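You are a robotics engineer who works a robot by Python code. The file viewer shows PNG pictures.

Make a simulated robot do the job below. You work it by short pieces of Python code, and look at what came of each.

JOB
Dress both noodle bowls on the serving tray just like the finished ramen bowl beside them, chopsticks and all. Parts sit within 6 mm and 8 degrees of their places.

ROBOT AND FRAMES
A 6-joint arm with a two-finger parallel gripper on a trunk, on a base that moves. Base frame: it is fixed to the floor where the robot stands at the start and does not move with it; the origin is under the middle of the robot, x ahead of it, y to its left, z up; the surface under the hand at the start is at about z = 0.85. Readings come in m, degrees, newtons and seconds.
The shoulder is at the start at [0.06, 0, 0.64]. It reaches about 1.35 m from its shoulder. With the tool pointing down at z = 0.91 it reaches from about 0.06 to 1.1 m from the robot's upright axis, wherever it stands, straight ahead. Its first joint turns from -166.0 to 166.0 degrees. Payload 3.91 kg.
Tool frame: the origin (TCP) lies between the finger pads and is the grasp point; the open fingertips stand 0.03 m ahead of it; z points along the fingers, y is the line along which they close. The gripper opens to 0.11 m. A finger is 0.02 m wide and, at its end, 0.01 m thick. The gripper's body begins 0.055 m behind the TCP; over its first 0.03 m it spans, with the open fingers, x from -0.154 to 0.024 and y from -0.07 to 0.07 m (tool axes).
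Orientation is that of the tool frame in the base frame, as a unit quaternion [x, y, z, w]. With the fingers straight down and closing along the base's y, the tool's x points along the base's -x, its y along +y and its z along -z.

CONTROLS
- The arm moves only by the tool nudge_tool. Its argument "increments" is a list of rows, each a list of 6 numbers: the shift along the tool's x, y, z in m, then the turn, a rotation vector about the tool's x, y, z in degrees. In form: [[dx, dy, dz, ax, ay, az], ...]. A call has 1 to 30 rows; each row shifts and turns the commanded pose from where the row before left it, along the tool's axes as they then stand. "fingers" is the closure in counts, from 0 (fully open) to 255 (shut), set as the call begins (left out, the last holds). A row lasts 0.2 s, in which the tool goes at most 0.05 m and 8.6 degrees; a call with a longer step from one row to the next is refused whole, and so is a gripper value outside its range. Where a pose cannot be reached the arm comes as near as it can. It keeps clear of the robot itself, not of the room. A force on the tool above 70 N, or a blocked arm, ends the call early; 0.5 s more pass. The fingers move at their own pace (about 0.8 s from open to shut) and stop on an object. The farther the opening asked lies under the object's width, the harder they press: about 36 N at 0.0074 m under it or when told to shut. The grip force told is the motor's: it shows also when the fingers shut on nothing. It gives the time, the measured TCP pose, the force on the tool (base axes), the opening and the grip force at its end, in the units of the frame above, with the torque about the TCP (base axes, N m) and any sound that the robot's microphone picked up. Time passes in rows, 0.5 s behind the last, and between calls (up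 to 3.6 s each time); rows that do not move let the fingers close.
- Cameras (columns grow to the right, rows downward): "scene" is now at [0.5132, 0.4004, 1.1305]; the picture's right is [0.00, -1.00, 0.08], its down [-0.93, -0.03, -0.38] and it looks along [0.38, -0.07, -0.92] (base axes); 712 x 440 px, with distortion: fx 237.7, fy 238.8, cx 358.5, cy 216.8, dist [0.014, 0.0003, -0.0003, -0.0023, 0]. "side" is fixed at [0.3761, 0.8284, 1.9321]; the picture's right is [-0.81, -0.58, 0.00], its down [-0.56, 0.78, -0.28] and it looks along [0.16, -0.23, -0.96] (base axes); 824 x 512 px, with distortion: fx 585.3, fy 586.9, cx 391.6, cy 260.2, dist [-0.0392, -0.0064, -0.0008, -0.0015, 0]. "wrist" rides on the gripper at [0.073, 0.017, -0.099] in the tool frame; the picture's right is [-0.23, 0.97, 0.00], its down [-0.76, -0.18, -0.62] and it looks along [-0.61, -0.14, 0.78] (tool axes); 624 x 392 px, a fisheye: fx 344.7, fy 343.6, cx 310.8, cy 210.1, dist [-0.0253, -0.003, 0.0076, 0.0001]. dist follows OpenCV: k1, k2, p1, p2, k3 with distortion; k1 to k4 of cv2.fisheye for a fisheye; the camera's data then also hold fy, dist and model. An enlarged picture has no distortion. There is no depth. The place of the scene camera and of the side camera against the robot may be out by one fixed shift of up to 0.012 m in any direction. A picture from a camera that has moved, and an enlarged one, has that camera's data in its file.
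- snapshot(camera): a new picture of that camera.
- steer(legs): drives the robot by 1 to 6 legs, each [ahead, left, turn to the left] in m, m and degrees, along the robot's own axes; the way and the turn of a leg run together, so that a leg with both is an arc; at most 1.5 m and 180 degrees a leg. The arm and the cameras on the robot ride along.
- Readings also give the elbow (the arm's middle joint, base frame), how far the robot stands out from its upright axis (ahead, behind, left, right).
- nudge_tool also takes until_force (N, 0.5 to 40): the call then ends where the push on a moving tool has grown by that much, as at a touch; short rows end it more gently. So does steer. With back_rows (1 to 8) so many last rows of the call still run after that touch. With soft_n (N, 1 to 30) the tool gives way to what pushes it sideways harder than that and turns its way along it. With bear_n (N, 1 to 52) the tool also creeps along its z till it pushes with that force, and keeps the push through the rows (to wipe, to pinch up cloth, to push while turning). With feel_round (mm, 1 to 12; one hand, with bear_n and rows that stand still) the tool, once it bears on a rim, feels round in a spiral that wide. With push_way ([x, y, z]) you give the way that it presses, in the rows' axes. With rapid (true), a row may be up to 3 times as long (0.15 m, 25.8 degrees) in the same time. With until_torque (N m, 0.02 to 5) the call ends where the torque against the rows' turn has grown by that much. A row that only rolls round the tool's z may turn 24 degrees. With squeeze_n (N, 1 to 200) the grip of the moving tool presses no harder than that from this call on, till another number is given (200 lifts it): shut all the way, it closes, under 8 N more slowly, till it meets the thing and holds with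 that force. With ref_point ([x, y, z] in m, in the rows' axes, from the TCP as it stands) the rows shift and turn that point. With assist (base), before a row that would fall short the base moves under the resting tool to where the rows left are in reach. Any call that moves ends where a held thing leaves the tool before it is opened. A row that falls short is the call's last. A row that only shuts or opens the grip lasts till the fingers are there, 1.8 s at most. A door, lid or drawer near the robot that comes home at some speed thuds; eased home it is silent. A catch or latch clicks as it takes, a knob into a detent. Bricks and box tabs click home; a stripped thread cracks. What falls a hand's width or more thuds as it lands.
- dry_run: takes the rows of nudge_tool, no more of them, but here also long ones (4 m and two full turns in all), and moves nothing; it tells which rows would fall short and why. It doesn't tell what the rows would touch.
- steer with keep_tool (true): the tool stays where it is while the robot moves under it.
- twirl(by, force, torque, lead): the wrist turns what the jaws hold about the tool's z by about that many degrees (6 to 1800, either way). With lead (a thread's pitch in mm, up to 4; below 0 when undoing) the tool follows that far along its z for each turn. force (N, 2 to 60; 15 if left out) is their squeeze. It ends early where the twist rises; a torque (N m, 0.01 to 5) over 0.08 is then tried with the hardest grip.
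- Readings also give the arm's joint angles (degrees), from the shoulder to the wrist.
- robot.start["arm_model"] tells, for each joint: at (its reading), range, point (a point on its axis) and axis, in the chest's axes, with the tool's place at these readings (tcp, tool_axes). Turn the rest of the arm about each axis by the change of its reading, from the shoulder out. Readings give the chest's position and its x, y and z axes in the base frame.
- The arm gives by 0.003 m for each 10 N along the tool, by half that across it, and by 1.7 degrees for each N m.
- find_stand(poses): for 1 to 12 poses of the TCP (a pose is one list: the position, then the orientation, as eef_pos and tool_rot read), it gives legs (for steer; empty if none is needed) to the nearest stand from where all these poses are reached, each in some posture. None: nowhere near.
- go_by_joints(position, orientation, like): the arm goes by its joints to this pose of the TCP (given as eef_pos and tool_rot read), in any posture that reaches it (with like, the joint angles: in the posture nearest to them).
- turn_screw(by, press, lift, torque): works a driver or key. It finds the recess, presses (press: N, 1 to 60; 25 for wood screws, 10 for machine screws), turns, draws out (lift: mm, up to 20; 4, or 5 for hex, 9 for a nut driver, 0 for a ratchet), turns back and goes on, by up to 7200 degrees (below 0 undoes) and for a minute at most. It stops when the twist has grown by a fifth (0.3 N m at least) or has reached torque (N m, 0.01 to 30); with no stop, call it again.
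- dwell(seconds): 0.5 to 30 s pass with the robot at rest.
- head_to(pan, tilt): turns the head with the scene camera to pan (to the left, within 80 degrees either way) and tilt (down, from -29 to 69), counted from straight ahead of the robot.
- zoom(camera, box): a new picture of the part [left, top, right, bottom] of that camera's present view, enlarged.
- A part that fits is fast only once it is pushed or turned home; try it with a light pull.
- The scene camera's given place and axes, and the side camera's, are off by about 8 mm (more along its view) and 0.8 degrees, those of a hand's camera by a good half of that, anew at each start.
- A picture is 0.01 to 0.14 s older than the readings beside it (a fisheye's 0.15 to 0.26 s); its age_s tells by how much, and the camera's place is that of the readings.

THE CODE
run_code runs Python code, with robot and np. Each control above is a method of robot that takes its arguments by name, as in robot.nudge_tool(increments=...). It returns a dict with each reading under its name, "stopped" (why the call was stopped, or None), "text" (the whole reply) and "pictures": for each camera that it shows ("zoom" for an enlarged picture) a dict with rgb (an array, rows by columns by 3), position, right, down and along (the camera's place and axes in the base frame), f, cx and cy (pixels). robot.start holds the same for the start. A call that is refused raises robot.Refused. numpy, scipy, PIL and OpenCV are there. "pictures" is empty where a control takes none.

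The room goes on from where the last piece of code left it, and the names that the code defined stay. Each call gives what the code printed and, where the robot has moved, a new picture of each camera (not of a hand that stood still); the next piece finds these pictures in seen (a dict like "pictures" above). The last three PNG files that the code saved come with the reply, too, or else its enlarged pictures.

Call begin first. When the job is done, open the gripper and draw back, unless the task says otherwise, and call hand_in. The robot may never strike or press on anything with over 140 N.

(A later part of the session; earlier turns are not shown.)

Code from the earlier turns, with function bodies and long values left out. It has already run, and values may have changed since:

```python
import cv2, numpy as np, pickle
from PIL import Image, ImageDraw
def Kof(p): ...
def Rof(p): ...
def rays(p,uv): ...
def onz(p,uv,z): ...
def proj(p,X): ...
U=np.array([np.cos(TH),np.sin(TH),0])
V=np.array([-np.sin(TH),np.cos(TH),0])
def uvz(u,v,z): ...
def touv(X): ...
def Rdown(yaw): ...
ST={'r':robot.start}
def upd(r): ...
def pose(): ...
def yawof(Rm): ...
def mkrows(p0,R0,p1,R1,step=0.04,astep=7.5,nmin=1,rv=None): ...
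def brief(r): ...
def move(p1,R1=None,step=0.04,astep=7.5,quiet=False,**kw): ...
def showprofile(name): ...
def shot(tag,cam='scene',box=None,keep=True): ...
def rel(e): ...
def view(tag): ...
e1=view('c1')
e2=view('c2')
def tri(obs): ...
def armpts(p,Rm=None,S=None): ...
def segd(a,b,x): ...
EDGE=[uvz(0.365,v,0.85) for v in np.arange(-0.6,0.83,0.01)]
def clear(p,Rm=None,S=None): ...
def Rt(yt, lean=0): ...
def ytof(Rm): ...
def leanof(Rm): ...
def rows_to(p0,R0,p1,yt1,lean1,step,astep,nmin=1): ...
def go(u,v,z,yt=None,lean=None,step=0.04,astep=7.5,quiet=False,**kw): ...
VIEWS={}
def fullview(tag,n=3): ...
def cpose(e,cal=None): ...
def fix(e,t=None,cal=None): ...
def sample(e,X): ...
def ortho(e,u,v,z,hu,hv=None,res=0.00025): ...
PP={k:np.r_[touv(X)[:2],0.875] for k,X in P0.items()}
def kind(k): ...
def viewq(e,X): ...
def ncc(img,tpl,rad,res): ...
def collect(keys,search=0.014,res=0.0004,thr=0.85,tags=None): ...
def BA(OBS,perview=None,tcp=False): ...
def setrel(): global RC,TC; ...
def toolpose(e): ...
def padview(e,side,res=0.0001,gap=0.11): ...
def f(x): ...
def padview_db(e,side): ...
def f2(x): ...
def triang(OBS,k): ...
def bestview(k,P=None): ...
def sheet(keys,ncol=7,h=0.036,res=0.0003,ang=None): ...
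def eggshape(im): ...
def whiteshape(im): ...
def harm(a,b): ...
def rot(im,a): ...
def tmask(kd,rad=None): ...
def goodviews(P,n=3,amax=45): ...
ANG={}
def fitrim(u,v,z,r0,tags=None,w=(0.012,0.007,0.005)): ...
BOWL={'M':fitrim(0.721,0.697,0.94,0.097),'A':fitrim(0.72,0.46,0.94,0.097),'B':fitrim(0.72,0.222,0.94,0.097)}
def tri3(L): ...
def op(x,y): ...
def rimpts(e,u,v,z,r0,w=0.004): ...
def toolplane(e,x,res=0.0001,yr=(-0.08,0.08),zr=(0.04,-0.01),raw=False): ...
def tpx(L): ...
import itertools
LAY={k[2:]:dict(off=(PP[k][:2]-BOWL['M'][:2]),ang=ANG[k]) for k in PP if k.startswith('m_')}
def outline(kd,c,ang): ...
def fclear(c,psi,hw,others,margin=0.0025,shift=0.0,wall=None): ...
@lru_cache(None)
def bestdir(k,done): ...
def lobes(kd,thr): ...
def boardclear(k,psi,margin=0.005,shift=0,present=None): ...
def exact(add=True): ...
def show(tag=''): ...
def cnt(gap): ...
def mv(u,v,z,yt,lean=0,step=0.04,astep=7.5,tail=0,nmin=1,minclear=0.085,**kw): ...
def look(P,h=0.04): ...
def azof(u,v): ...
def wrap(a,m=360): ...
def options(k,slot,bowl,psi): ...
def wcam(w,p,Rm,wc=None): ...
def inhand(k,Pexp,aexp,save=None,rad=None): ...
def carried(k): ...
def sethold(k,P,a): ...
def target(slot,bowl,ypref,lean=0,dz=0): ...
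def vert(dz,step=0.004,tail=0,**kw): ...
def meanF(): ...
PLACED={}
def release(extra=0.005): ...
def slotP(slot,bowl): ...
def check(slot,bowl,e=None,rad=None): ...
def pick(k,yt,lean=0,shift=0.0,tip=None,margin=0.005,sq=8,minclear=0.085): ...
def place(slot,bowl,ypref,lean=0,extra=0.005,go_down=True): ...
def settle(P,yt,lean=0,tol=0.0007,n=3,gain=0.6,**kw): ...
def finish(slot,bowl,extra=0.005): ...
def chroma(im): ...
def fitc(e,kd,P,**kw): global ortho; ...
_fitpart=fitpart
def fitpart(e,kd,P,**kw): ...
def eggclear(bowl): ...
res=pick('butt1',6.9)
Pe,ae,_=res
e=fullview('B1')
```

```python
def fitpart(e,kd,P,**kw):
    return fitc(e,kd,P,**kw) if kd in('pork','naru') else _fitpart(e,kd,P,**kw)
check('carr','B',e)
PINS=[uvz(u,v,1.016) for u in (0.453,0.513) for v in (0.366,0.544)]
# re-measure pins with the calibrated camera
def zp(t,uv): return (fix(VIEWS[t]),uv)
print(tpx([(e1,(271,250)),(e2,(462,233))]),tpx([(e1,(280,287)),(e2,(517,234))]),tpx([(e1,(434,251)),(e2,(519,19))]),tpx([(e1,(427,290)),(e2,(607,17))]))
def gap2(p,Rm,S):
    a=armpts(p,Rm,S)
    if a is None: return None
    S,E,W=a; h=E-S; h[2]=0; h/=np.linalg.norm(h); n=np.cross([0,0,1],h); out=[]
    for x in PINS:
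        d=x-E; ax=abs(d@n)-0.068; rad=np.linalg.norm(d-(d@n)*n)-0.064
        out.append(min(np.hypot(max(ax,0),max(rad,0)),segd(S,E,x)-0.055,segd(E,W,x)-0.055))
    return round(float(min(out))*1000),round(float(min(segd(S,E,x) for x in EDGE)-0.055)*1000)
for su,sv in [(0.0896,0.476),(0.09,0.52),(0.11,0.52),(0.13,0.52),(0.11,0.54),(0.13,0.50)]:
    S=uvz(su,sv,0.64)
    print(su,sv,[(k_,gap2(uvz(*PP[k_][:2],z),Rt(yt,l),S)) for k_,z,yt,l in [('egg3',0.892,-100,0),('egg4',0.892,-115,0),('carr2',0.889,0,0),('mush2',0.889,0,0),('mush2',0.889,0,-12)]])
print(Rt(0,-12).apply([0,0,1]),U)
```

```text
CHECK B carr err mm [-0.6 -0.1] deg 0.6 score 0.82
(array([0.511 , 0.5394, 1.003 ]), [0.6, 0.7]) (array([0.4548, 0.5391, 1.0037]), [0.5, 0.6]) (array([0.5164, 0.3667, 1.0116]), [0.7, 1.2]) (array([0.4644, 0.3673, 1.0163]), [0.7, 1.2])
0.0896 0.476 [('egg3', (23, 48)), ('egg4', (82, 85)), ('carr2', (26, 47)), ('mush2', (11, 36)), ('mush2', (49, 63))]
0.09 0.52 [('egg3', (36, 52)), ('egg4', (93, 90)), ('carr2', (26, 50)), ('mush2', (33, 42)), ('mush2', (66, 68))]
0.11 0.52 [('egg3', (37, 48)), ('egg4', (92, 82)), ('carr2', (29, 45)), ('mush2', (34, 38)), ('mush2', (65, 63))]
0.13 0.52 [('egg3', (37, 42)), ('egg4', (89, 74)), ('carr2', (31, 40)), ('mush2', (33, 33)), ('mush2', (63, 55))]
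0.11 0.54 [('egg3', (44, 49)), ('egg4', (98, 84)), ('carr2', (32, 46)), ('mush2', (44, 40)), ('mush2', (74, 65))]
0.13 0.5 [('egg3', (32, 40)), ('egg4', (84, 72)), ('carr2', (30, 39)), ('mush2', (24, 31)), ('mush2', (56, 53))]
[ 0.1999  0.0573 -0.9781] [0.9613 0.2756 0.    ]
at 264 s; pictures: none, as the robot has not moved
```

```python
mv(0.85,0.60,1.03,-115.1)
res=pick('egg4',-115.1)
```

```text
board clearance 19.5
seen [ 0.4 -0. ] -0.2 1.0
down err [-0.3 -1.2  0.8]
closed uvz [0.8957 0.7153 0.8927] yt -115.20 lean -0.12 roll -0.04 F [-0.1, 0.9, 0.9] gap 0.0386 gf 9.1 j7 131.7 t 274.7 
lifted uvz [0.8992 0.7169 0.9957] yt -115.20 lean -0.13 roll -0.06 F [0.0, -0.4, -0.1] gap 0.0386 gf 8.9 j7 131.7 t 276.8 
in hand: scene [-0.3 -0.1] -1.7 0.88 wrist [-0.7 -1.5] -3.8 0.86 tri [-0.7 -1.1  0.5] [0.17, 0.17]
at 277 s; pictures: scene, wrist, side, a.png
```

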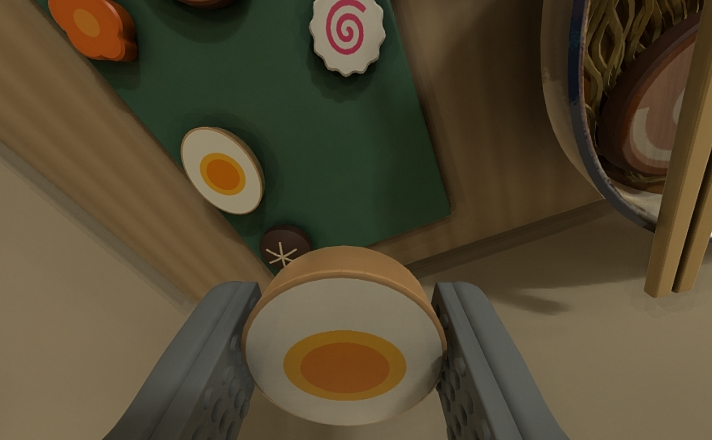

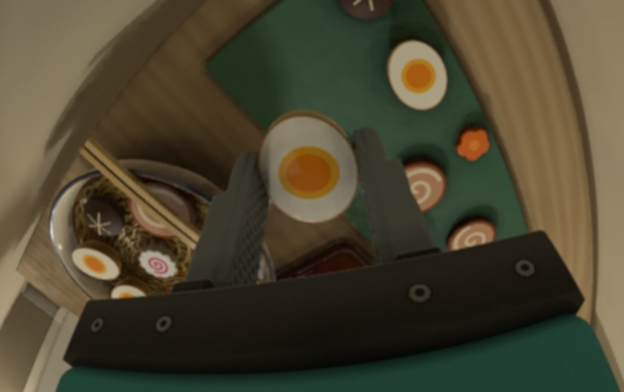

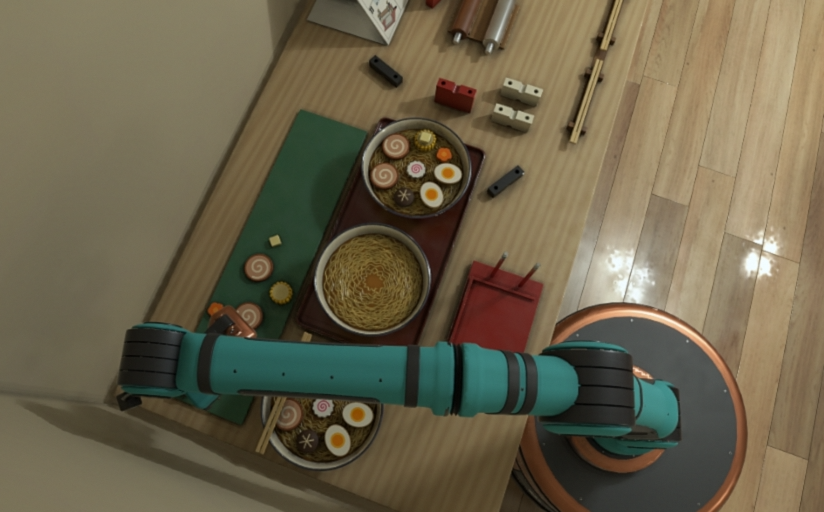

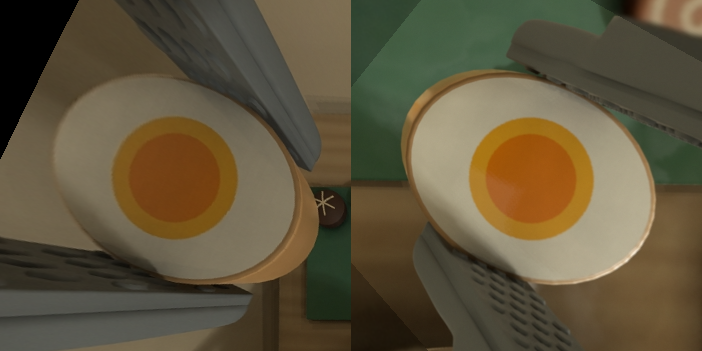

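```python
Pe,ae,_=res; sethold('egg4',Pe+[-0.0005,-0.0007,0],ae-0.5)
mv(0.87,0.66,1.0,-115)
place('egg1','A',7.4)
res=pick('carr2',8.5,shift=0.0,minclear=0.08)
```

```text
target [0.6573 0.4548 0.9459] 7.766249991328943
finger clearance 12.8
above uvz [0.6568 0.4549 0.969 ] yt 7.85 lean 0.04 roll -0.16 F [0.2, 0.0, 0.3] gap 0.0386 gf 8.7 j7 -10.0 t 284.3 
F [0.05, -0.28, -0.17]
down err [-0.2  0.   1.1]
open uvz [0.6573 0.454  0.9467] yt 7.85 lean 0.12 roll 0.37 F [0.0, -0.3, -0.2] gap 0.0437 gf 0.0 j7 -10.4 t 288.3 
CHECK A egg1 err mm [-0.6 -1.2] deg 1.1 score 0.99
board clearance 25.7
Traceback (most recent call last):
  File "code59", line 4, in <module>
    res=pick('carr2',8.5,shift=0.0,minclear=0.08)
  File "code40", line 11, in pick
    mv(P[0],P[1],0.99,yt,lean,fingers=cnt(WID[kd]+2*margin),tail=1,minclear=minclear)
    ~~^^^^^^^^^^^^^^^^^^^^^^^^^^^^^^^^^^^^^^^^^^^^^^^^^^^^^^^^^^^^^^^^^^^^^^^^^^^^^^^
  File "code32", line 17, in mv
    c=clear(p1,Rt(yt,lean)); assert c is not None and c[0]>minclear and c[1]>0.09,('clearance',c)
                                    ^^^^^^^^^^^^^^^^^^^^^^^^^^^^^^^^^^^^^^^^^^^^^
AssertionError: ('clearance', (0.076, 0.099))
at 291 s; pictures: scene, wrist, side, 861_zoom.png
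```

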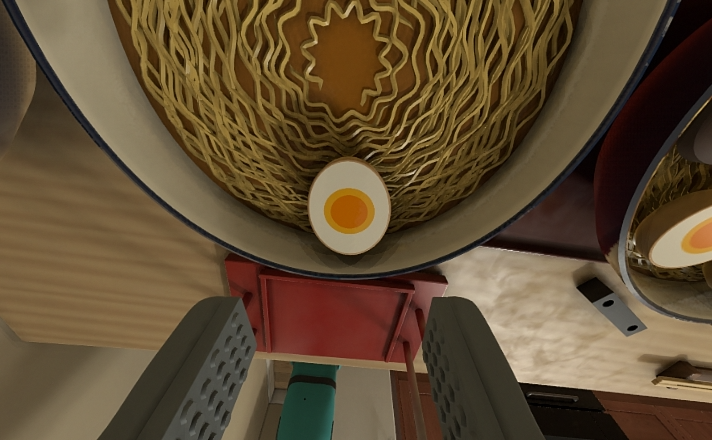

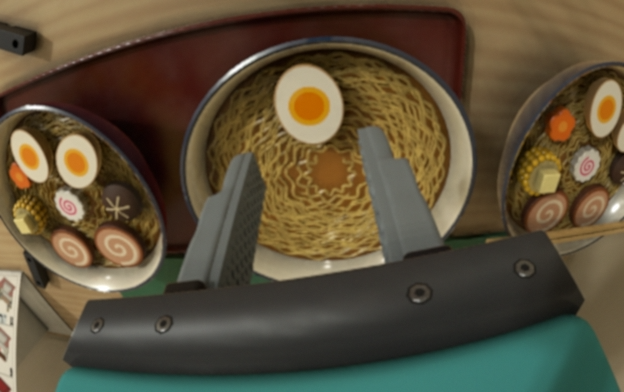

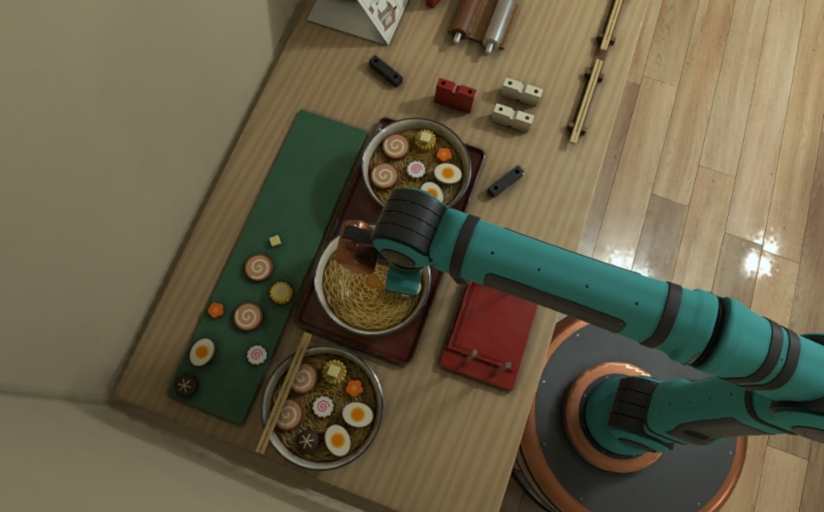

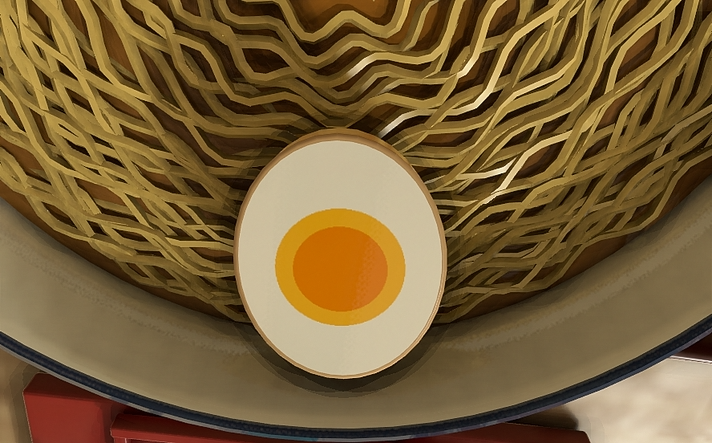

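```python
S=np.array(ST['r']['chest position'])
for k_,yt,ls in [('carr2',8.5,(0,-10)),('egg3',-99.6,(0,)),('mush2',24.6,(-14,-18))]:
    for l in ls: print(k_,l,[(z,gap2(uvz(*PP[k_][:2],z),Rt(yt,l),S)) for z in (0.889,0.92,0.95,0.97,0.995)])
print([(s_,round(1000*fclear(LAY['carr']['off'],179.5,0.0142,[outline('egg',PLACED['A','egg1'][0][:2]-BOWL['A'][:2],PLACED['A','egg1'][1])],shift=s_,wall=0.0905),1)) for s_ in (-0.003,-0.002,0,0.002,0.003)])
print(Rt(89.5).apply([1,0,0])@V)
```

```text
carr2 0 [(0.889, (25, 47)), (0.92, (26, 47)), (0.95, (25, 46)), (0.97, (23, 45)), (0.995, (20, 43))]
carr2 -10 [(0.889, (60, 69)), (0.92, (62, 70)), (0.95, (63, 70)), (0.97, (62, 70)), (0.995, (60, 69))]
egg3 0 [(0.889, (23, 47)), (0.92, (23, 47)), (0.95, (22, 47)), (0.97, (20, 45)), (0.995, (17, 43))]
mush2 -14 [(0.889, (54, 66)), (0.92, (56, 68)), (0.95, (56, 68)), (0.97, (56, 67)), (0.995, (54, 66))]
mush2 -18 [(0.889, (66, 74)), (0.92, (68, 76)), (0.95, (69, 76)), (0.97, (69, 76)), (0.995, (68, 75))]
[(-0.003, np.float64(4.5)), (-0.002, np.float64(4.4)), (0, np.float64(3.1)), (0.002, np.float64(1.8)), (0.003, np.float64(1.1))]
-0.9999619230641713
at 291 s; pictures: none, as the robot has not moved
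```

```python
res=pick('carr2',8.5,lean=-9,shift=-0.002,tip=0.0013)
```

```text
board clearance 25.7
seen [0.9 0.4] -0.0 0.98
down err [ 0.3 -0.   0.9]
closed uvz [0.9755 0.6032 0.8902] yt 8.78 lean -9.13 roll 0.15 F [0.3, 0.0, 0.5] gap 0.0272 gf 5.2 j7 -0.8 t 301.0 
lifted uvz [0.9746 0.6034 0.9951] yt 8.78 lean -9.12 roll 0.18 F [0.6, 1.0, -0.3] gap 0.0266 gf 9.9 j7 -0.7 t 303.5 
in hand: scene [1.4 0.3] 6.5 0.53 wrist [-4.  -0.3] -3.9 0.27 tri [-1.8 -0.1 -2.7] [0.3, 0.3]
at 303 s; pictures: scene, wrist, side, a.png
```

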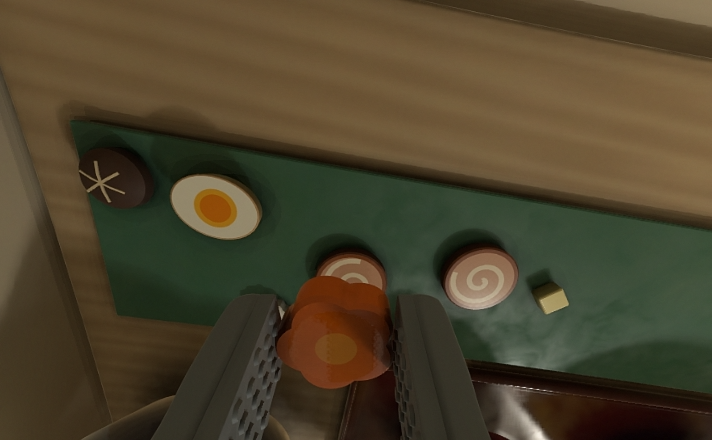

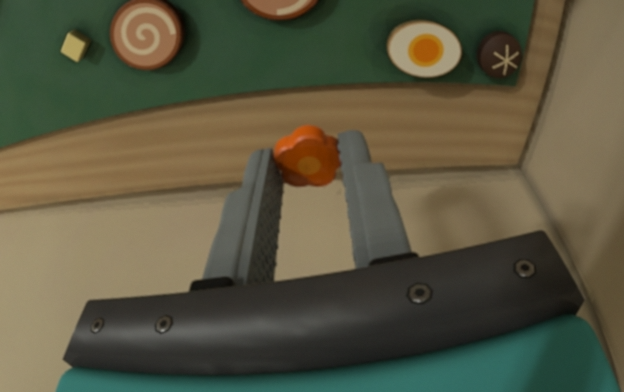

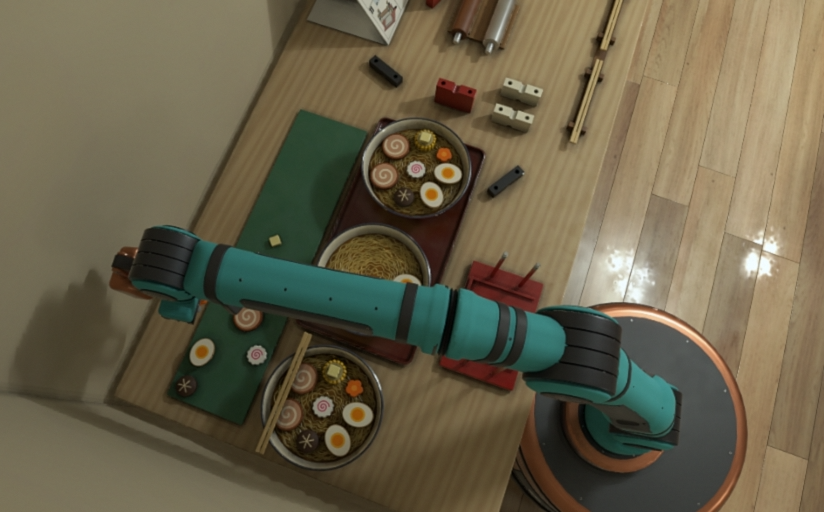

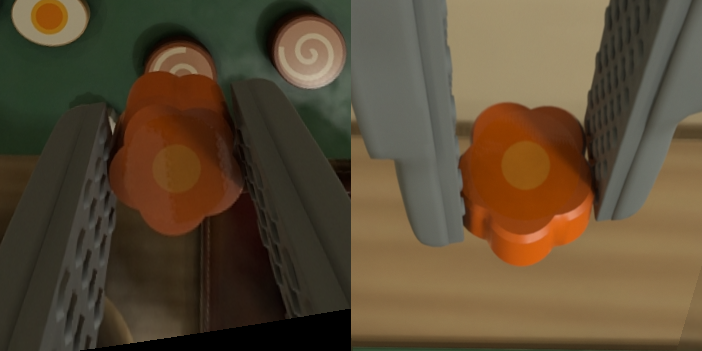

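```python
Pe,ae,_=res; sethold('carr2',Pe+[0.0015,-0.0002,0],ae)
place('carr','A',89.5,lean=-9.1); check('egg1','A')
res=pick('corn2',-5.7)
```

```text
target [0.6782 0.4132 0.9434] 89.77031233788784
finger clearance 4.5
above uvz [0.6782 0.4134 0.9646] yt 89.98 lean -9.08 roll 0.07 F [-0.1, 0.5, 0.2] gap 0.0266 gf 10.1 j7 -101.0 t 308.9 
F [0.05, -0.32, 0.85]
down err [-0.5  0.4 -0.1]
open uvz [0.6776 0.413  0.9427] yt 89.47 lean -9.09 roll -0.34 F [-0.5, -0.2, 0.7] gap 0.0315 gf 0.1 j7 -101.0 t 313.3 
CHECK A carr err mm [-0.4  0.7] deg 4.9 score 0.93
CHECK A egg1 err mm [-0.7 -1.2] deg 1.2 score 1.00
board clearance 12.9
seen [ 0.8 -0.1] 0.1 0.94
down err [-0.3  0.5 -0.8]
closed uvz [0.8738 0.5331 0.8916] yt -5.54 lean -0.06 roll 0.45 F [0.9, 1.6, 0.5] gap 0.0392 gf 8.6 j7 9.4 t 323.1 
lifted uvz [0.8736 0.5342 0.9945] yt -5.54 lean -0.04 roll 0.43 F [0.2, -0.5, -0.4] gap 0.0392 gf 8.8 j7 9.6 t 325.2 
in hand: scene [1.2 0.3] 1.8 0.19 wrist [1.1 0.8] 0.9 0.42 tri [ 1.1  0.5 -0.1] [0.24, 0.24]
at 325 s; pictures: scene, wrist, side, a.png
```

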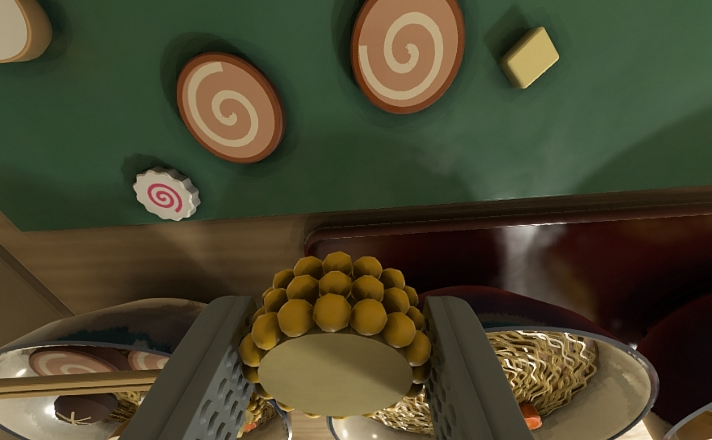

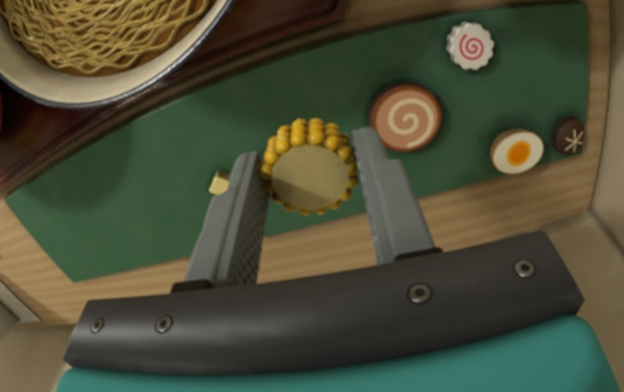

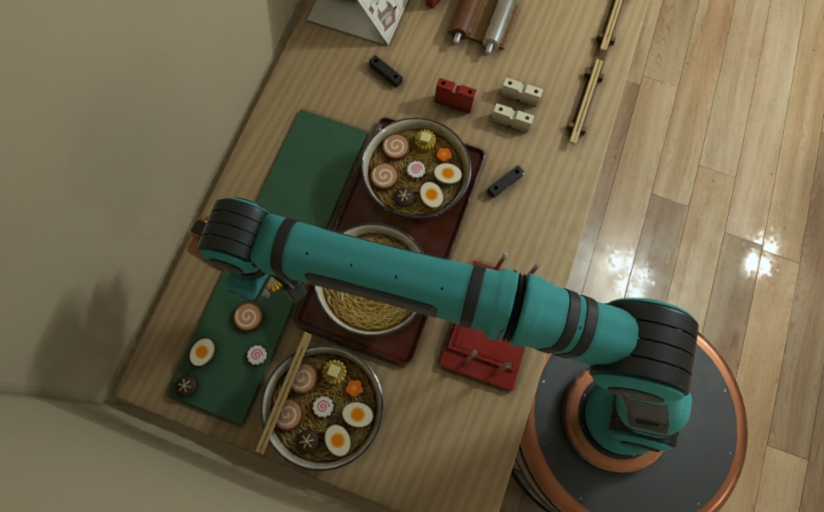

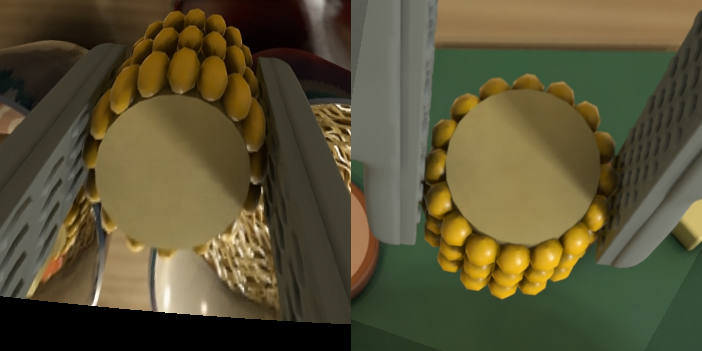

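```python
Pe,ae,_=res; sethold('corn2',Pe+[0.001,0.0005,0],ae+0.3)
ims=[]
for u,v,yt in [(0.70,0.46,-69),(0.66,0.416,-5)]:
    mv(u,v,1.03,yt,tail=3); e=look(slotP('carr','A')); check('carr','A',e); ims.append(ortho(e,*slotP('carr','A'),0.02,res=0.0001)[0])
ims.append(ortho(VIEWS['v7'],*PP['m_carr'],0.02,res=0.0001)[0])
Image.fromarray(np.hstack(ims)).save('a.png')
```

```text
CHECK A carr err mm [-0.   0.1] deg 4.6 score 0.94
CHECK A carr err mm [-0.  0.] deg 4.7 score 0.95
at 330 s; pictures: scene, wrist, side, a.png
```

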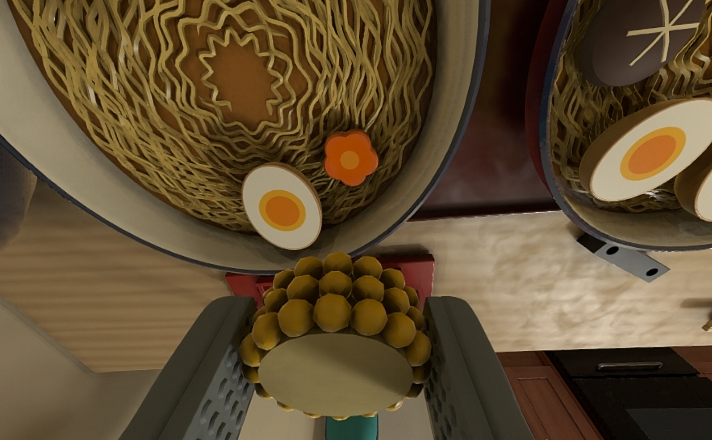

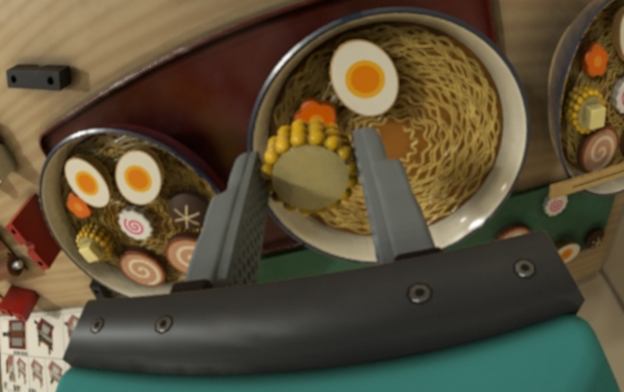

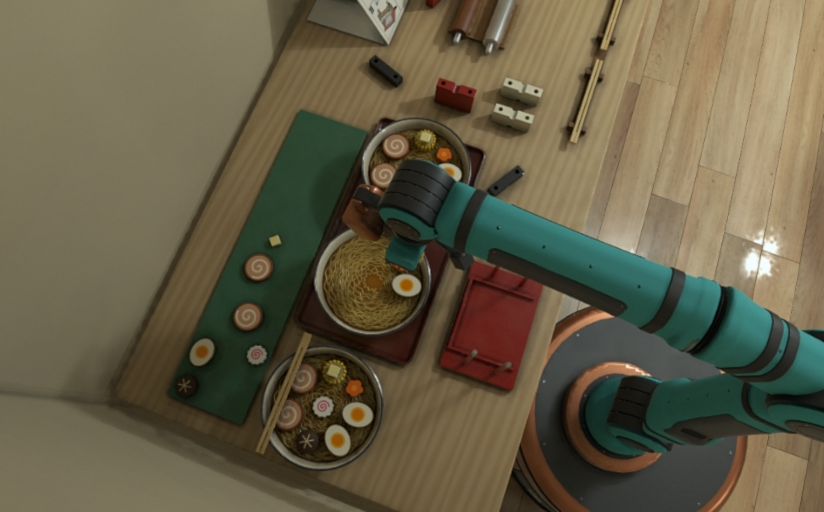

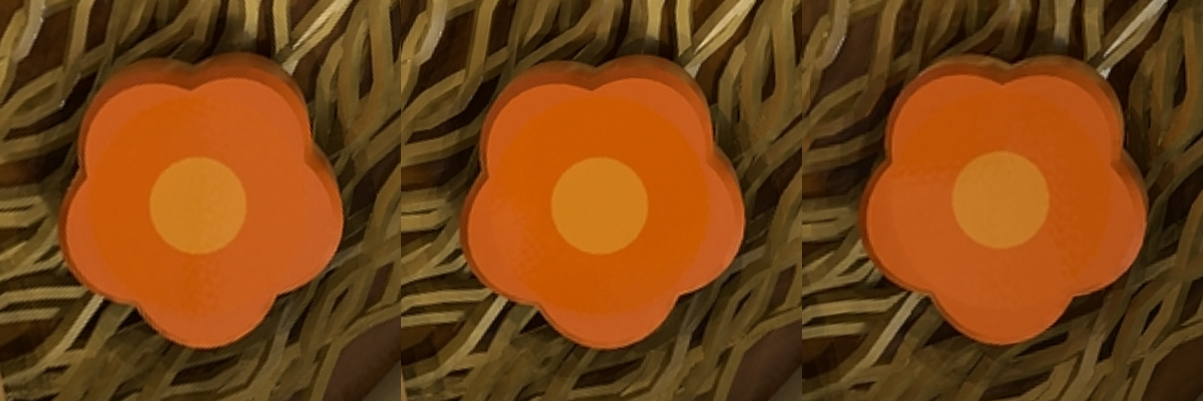

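```python
place('corn','A',-69); check('carr','A')
res=pick('pork4',-13.5)
```

```text
target [0.7191 0.4028 0.9448] -69.12377293787382
finger clearance 2.3
above uvz [0.719  0.4027 0.9661] yt -69.14 lean -0.10 roll 0.29 F [0.0, -0.3, -0.5] gap 0.0392 gf 9.1 j7 62.4 t 333.8 
F [0.23, -0.39, 0.02]
down err [-0.7 -0.2  0.3]
open uvz [0.7182 0.4025 0.9447] yt -69.15 lean -0.05 roll 0.23 F [-0.8, 0.4, 0.0] gap 0.0437 gf 0.1 j7 62.3 t 337.4 
CHECK A corn err mm [-1.  -0.8] deg -0.2 score 0.84
CHECK A carr err mm [ 0.1 -0.4] deg 4.7 score 0.90
board clearance 26.5
seen [0.1 0.3] 0.1 0.99
down err [ 0.5 -0.6  1.4]
closed uvz [0.9158 0.5946 0.8885] yt -13.57 lean 0.12 roll 0.31 F [-1.1, 0.9, 1.4] gap 0.0531 gf 9.2 j7 21.5 t 347.8 
lifted uvz [0.915  0.596  0.9952] yt -13.58 lean 0.12 roll 0.28 F [0.1, 0.7, -0.6] gap 0.0531 gf 9.2 j7 21.7 t 350.0 
in hand: scene [ 0.1 -0.1] 0.8 0.89 wrist [0.9 0. ] 0.3 0.90 tri [ 0.7 -0.1  0.3] [0.2, 0.2]
at 350 s; pictures: scene, wrist, side, a.png
```

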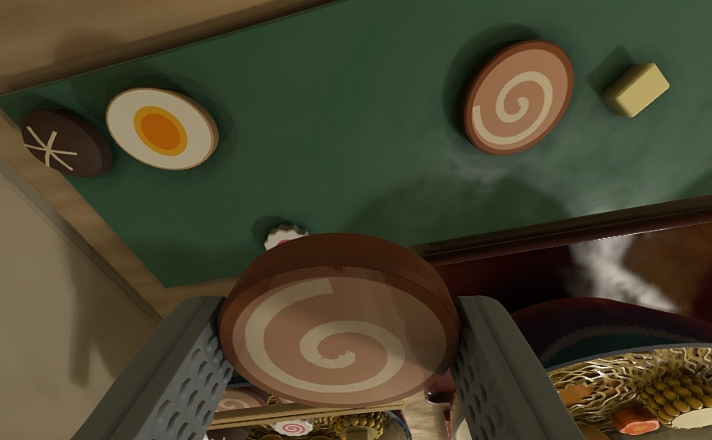

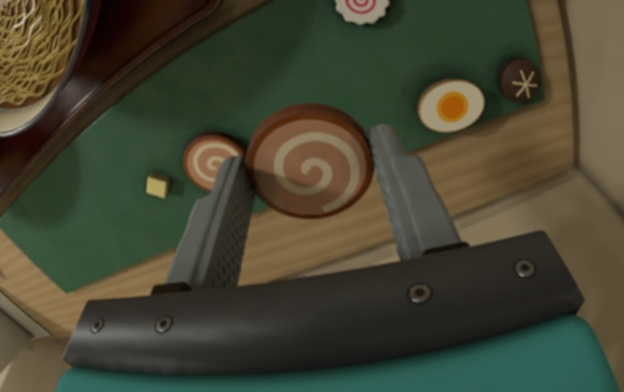

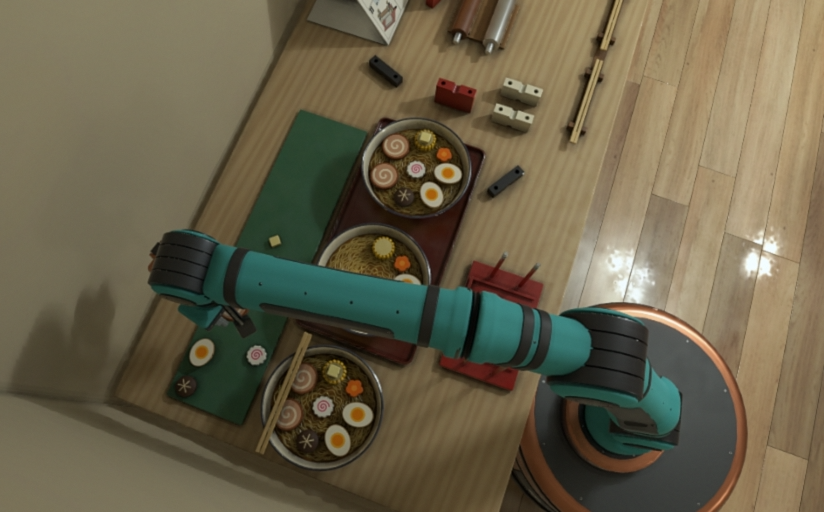

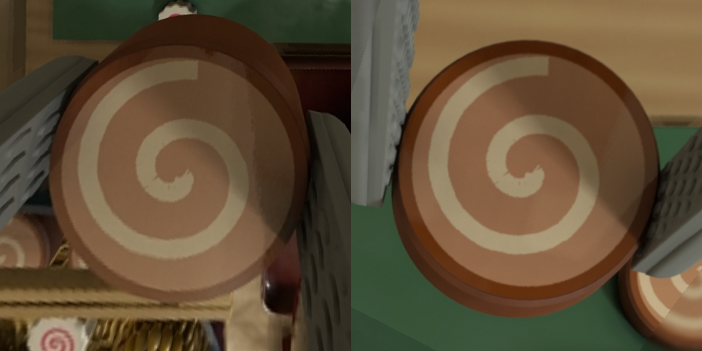

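```python
Pe,ae,_=res; sethold('pork4',Pe+[0.0004,-0.0001,0],ae+0.4)
place('pork1','A',-22); check('corn','A')
res=pick('pork3',-43.2)
```

```text
target [0.7678 0.4305 0.9417] -22.43956750641121
finger clearance 4.4
above uvz [0.7677 0.4304 0.9638] yt -22.43 lean 0.01 roll 0.35 F [-0.3, -0.3, 0.1] gap 0.0531 gf 9.5 j7 18.3 t 353.4 
F [0.28, -0.18, 1.11]
down err [-0.3 -0.6 -0.2]
open uvz [0.7676 0.4299 0.9413] yt -22.44 lean 0.11 roll 0.32 F [-0.9, 0.9, 0.8] gap 0.0578 gf 0.0 j7 18.3 t 357.0 
CHECK A pork1 err mm [-0.4 -0.6] deg -0.4 score 0.99
CHECK A corn err mm [-0.8 -0.6] deg 0.3 score 0.79
board clearance 12.9
seen [0.9 0.9] -0.0 0.99
down err [ 1.1 -0.2 -0.7]
closed uvz [0.9359 0.5009 0.8885] yt -43.21 lean 0.27 roll -0.05 F [0.1, 0.5, 0.6] gap 0.0531 gf 9.0 j7 44.7 t 366.0 
lifted uvz [0.9345 0.5018 0.9952] yt -43.21 lean 0.27 roll -0.05 F [-0.3, -0.5, -0.2] gap 0.0531 gf 9.0 j7 44.8 t 369.2 
in hand: scene [0.2 0.7] 1.3 0.91 wrist [ 1.3 -0. ] -0.2 0.88 tri [1.  0.1 0.5] [0.19, 0.19]
at 369 s; pictures: scene, wrist, side, a.png
```

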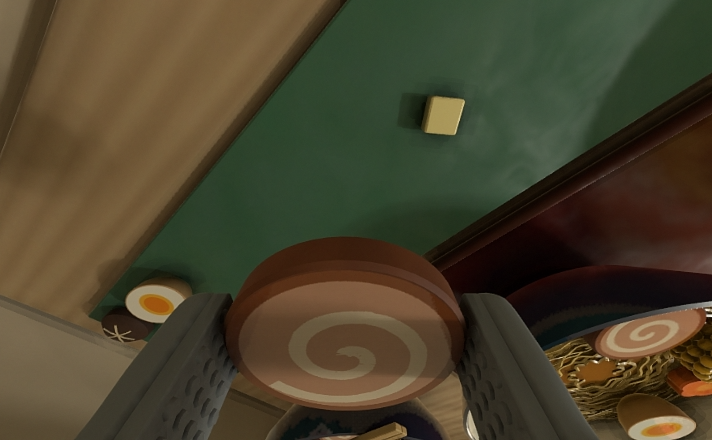

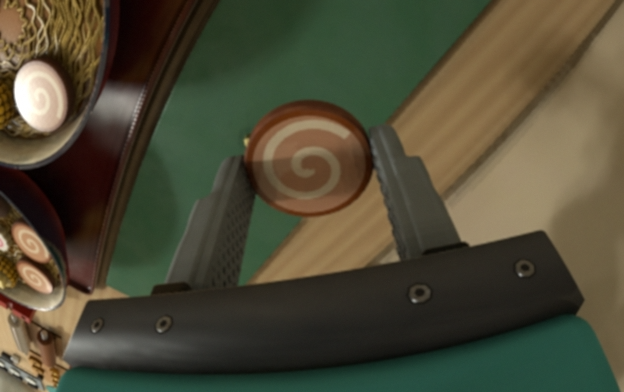

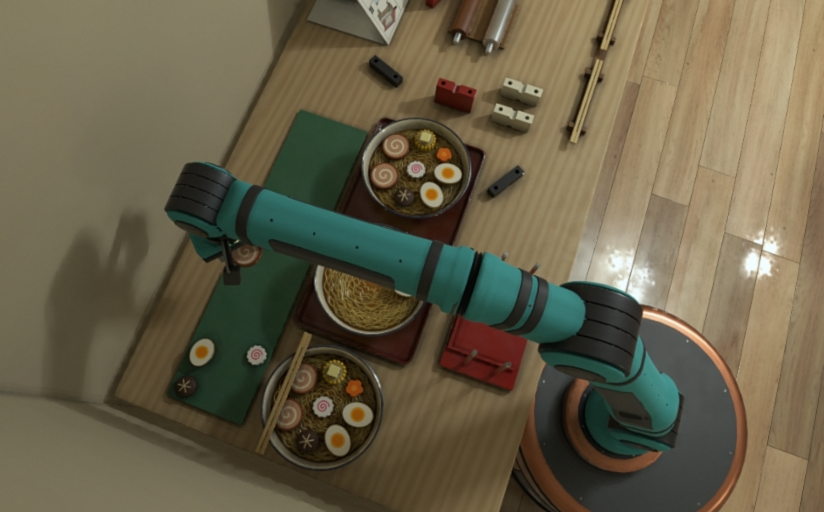

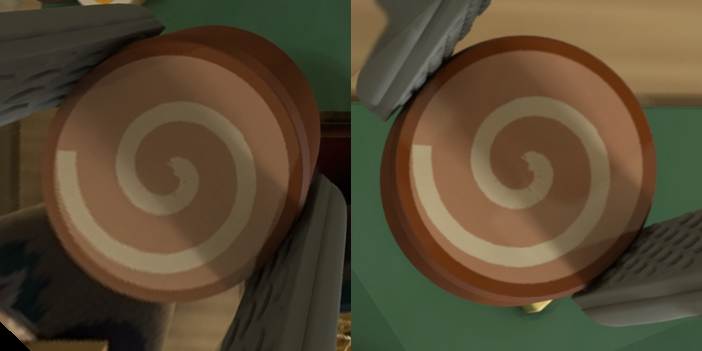

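```python
Pe,ae,_=res; sethold('pork3',Pe+[0.0007,0.0002,0],ae+0.4)
place('pork2','A',-141); check('pork1','A')
mv(0.78,0.52,1.06,0)
b=np.array(ST['r']['robot x, y, heading']); d=uvz(0.036,0.492,0)[:2]-b[:2]; h=np.radians(b[2])
leg=[float(d[0]*np.cos(h)+d[1]*np.sin(h)),float(-d[0]*np.sin(h)+d[1]*np.cos(h)),0]
r=upd(robot.steer(legs=[leg,[0,0,18]],keep_tool=True)); print(r['stopped'],touv(np.array(r['chest position'])),touv(np.array(r['robot x, y, heading'])))
upd(robot.nudge_tool(increments=[[0.]*6]*2)); show()
check('pork1','A'); check('pork2','A')
S=np.array(ST['r']['chest position'])
for k_,yt,ls in [('egg3',-99.6,(0,)),('mush2',24.6,(-14,))]:
    for l in ls: print(k_,l,[(z,gap2(uvz(*PP[k_][:2],z),Rt(yt,l),S),clear(uvz(*PP[k_][:2],z),Rt(yt,l))) for z in (0.889,0.95,0.995)])
```

```text
target [0.7683 0.4944 0.9417] -141.48948775933616
finger clearance 5.0
above uvz [0.7683 0.4947 0.9644] yt -141.49 lean -0.00 roll 0.05 F [-0.1, 0.1, 0.2] gap 0.0528 gf 7.5 j7 143.0 t 375.5 
F [0.22, 0.31, 0.01]
down err [-0.1  0.5  0.8]
open uvz [0.768  0.4947 0.9421] yt -141.50 lean -0.04 roll -0.01 F [-0.5, -0.7, -0.2] gap 0.0575 gf 0.1 j7 143.0 t 379.7 
CHECK A pork2 err mm [0.  0.5] deg 3.8 score 0.99
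CHECK A pork1 err mm [-0.4 -0.6] deg -0.6 score 1.00
None [0.0883 0.5263 0.6395] [ 0.0386  0.4916 51.1   ]
 uvz [0.78   0.5185 1.06  ] yt 0.04 lean 0.16 roll -0.20 F [-0.5, -0.4, -1.3] gap 0.0575 gf 0.0 j7 -0.7 t 391.0 
CHECK A pork1 err mm [-0.4 -0.5] deg -0.3 score 0.92
CHECK A pork2 err mm [-0.1  0.6] deg 3.9 score 1.00
egg3 0 [(0.889, (37, 53), (0.092, 0.108)), (0.95, (37, 53), (0.092, 0.108)), (0.995, (33, 49), (0.088, 0.105))]
mush2 -14 [(0.889, (71, 73), (0.126, 0.128)), (0.95, (73, 75), (0.128, 0.13)), (0.995, (71, 73), (0.126, 0.129))]
at 391 s; pictures: scene, wrist, side, 1119_zoom.png, 1126_zoom.png, 1128_zoom.png
```

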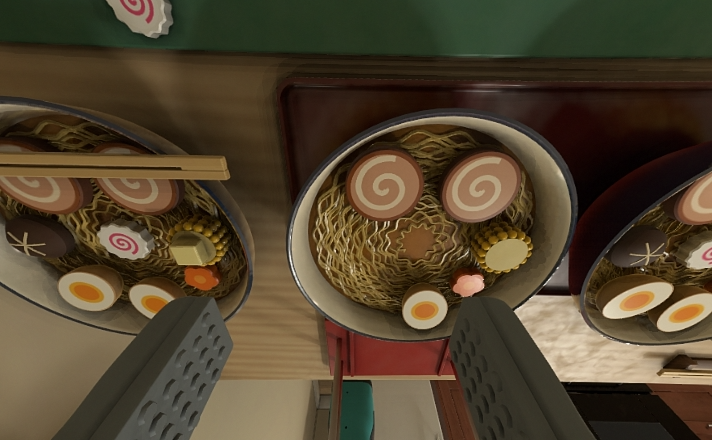

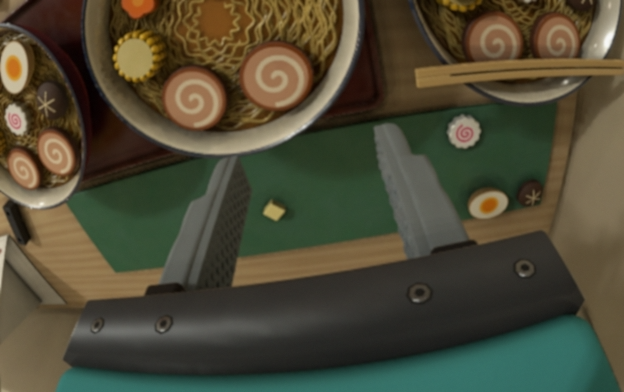

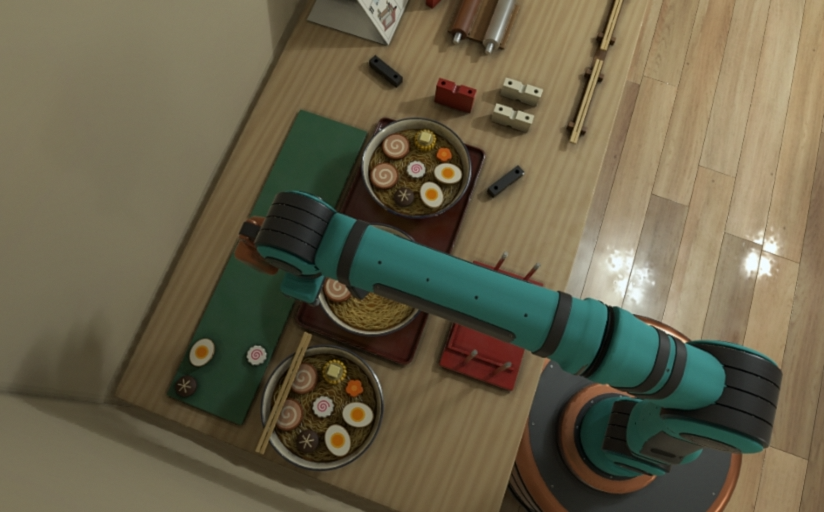

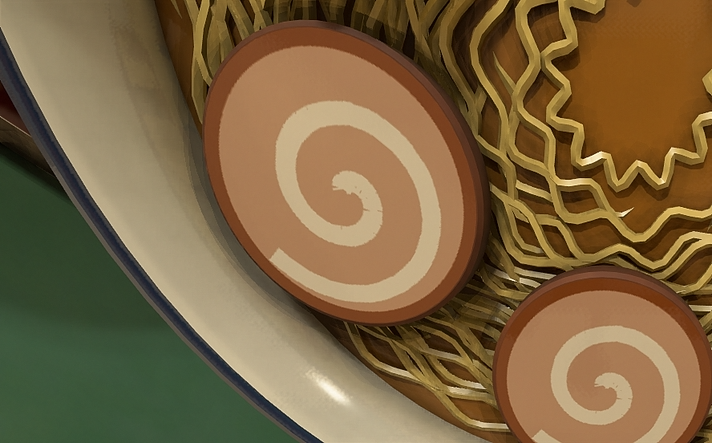

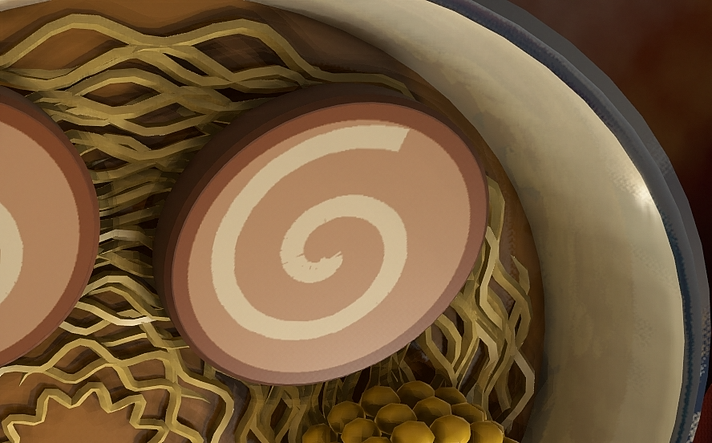

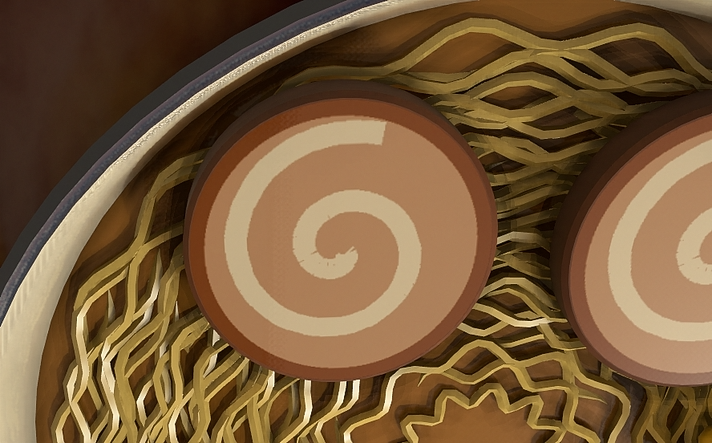

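```python
def boxpts(x,y,z): return np.array(list(itertools.product(x,y,z)))
HANDPTS={'body':boxpts((-0.03,0.024),(-0.07,0.07),(-0.12,-0.05)),'head':boxpts((-0.112,-0.03),(-0.042,0.042),(-0.14,-0.045)),'wcam':boxpts((0.053,0.093),(-0.003,0.037),(-0.12,-0.08))}
def extents(P,yt,lean):
    Rm=Rt(yt,lean); p=uvz(*P); out={}
    for n,B in HANDPTS.items():
        Q=touv(p+Rm.apply(B)); out[n]=(round(float(Q[:,0].max()),3),round(float(Q[:,1].max()),3),round(float(Q[:,2].min()),3))
    W=touv(p-0.205*Rm.apply([0,0,1])); out['wrist']=round(float(W[1]+0.075),3); return out
for yt,l in [(24.6,-15),(24.6,-18),(18,-15)]: print(yt,l,extents([0.966,0.746,0.89],yt,l))
for psi in (12,15,18,21,24):
    pl=[outline(kind(s_),X[:2]-BOWL['A'][:2],a) for (b,s_),(X,a) in PLACED.items() if b=='A']
    print(psi,[round(1000*float(fclear(LAY['mush']['off'],psi,0.0185,pl,shift=s_,wall=0.0905)),1) for s_ in (-0.003,0,0.003)])
mv(0.94,0.68,0.99,24.6,-16,fingers=cnt(0.047))
r=mv(0.966,0.746,0.99,24.6,-16,step=0.01,until_force=4); show()
```

```text
24.6 -15 {'body': (1.01, 0.816, 0.932), 'head': (1.071, 0.824, 0.941), 'wcam': (0.902, 0.75, 0.943), 'wrist': 0.799}
24.6 -18 {'body': (1.007, 0.815, 0.93), 'head': (1.068, 0.823, 0.942), 'wcam': (0.899, 0.748, 0.937), 'wrist': 0.795}
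18 -15 {'body': (1.003, 0.818, 0.932), 'head': (1.071, 0.816, 0.941), 'wcam': (0.899, 0.759, 0.943), 'wrist': 0.805}
12 [-0.5, 2.2, 4.8]
15 [0.9, 3.3, 3.9]
18 [1.9, 4.9, 3.0]
21 [3.5, 4.4, 2.1]
24 [5.1, 3.5, 1.3]
 uvz [0.9661 0.7453 0.989 ] yt 24.50 lean -15.89 roll -0.25 F [-0.1, 0.1, -0.3] gap 0.0468 gf 0.3 j7 -11.7 t 396.8
at 397 s; pictures: scene, wrist, side
```

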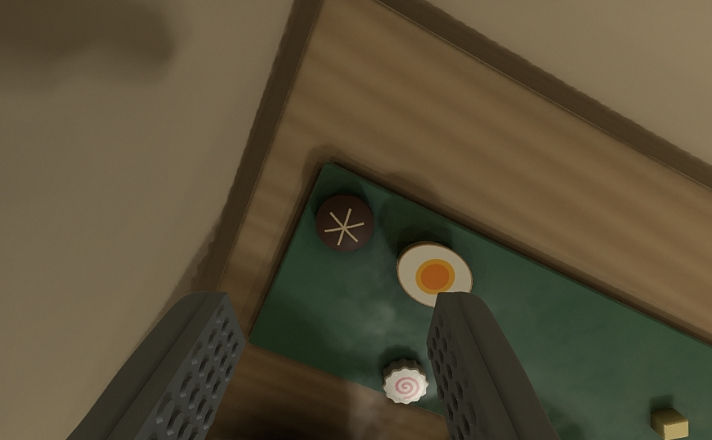

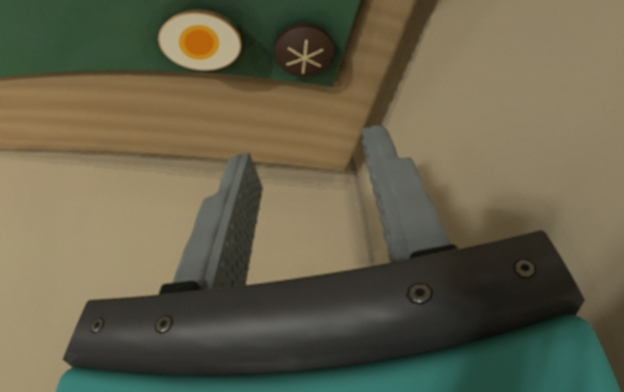

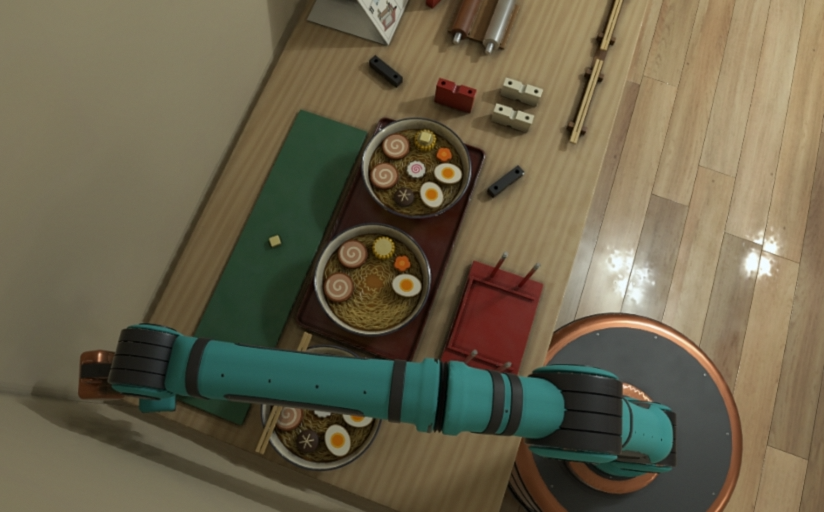

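```python
e=look(PP['mush2']); X,a,s_=fitpart(e,'mush',PP['mush2']); print(X,a,s_,PP['mush2'],ANG['mush2'])
PP['mush2']=(X+PP['mush2'])/2; ANG['mush2']=a
res=pick('mush2',24.6,lean=-14,shift=-0.0015,tip=0.0012)
```

```text
[0.9703 0.7493 0.8736] 16.36790616800692 0.9634262919425964 [0.97   0.7482 0.8736] 16.311811091615844
board clearance 6.1
seen [0.2 0.5] -0.0 0.96
down err [-0.6 -0.4  0. ]
closed uvz [0.9651 0.7456 0.8896] yt 25.00 lean -13.58 roll 0.02 F [0.6, -0.4, 1.4] gap 0.037 gf 6.0 j7 -12.5 t 401.9 
lifted uvz [0.9634 0.7469 0.9962] yt 25.01 lean -13.58 roll 0.09 F [0.1, -0.2, 0.4] gap 0.0368 gf 5.0 j7 -11.8 t 404.4 
in hand: scene [ 0.8 -0.8] -0.1 0.74 wrist [ 1.  -0.4] 0.2 0.54 tri [ 0.9 -0.6  0.2] [0.2, 0.2]
at 404 s; pictures: scene, wrist, side, a.png
```

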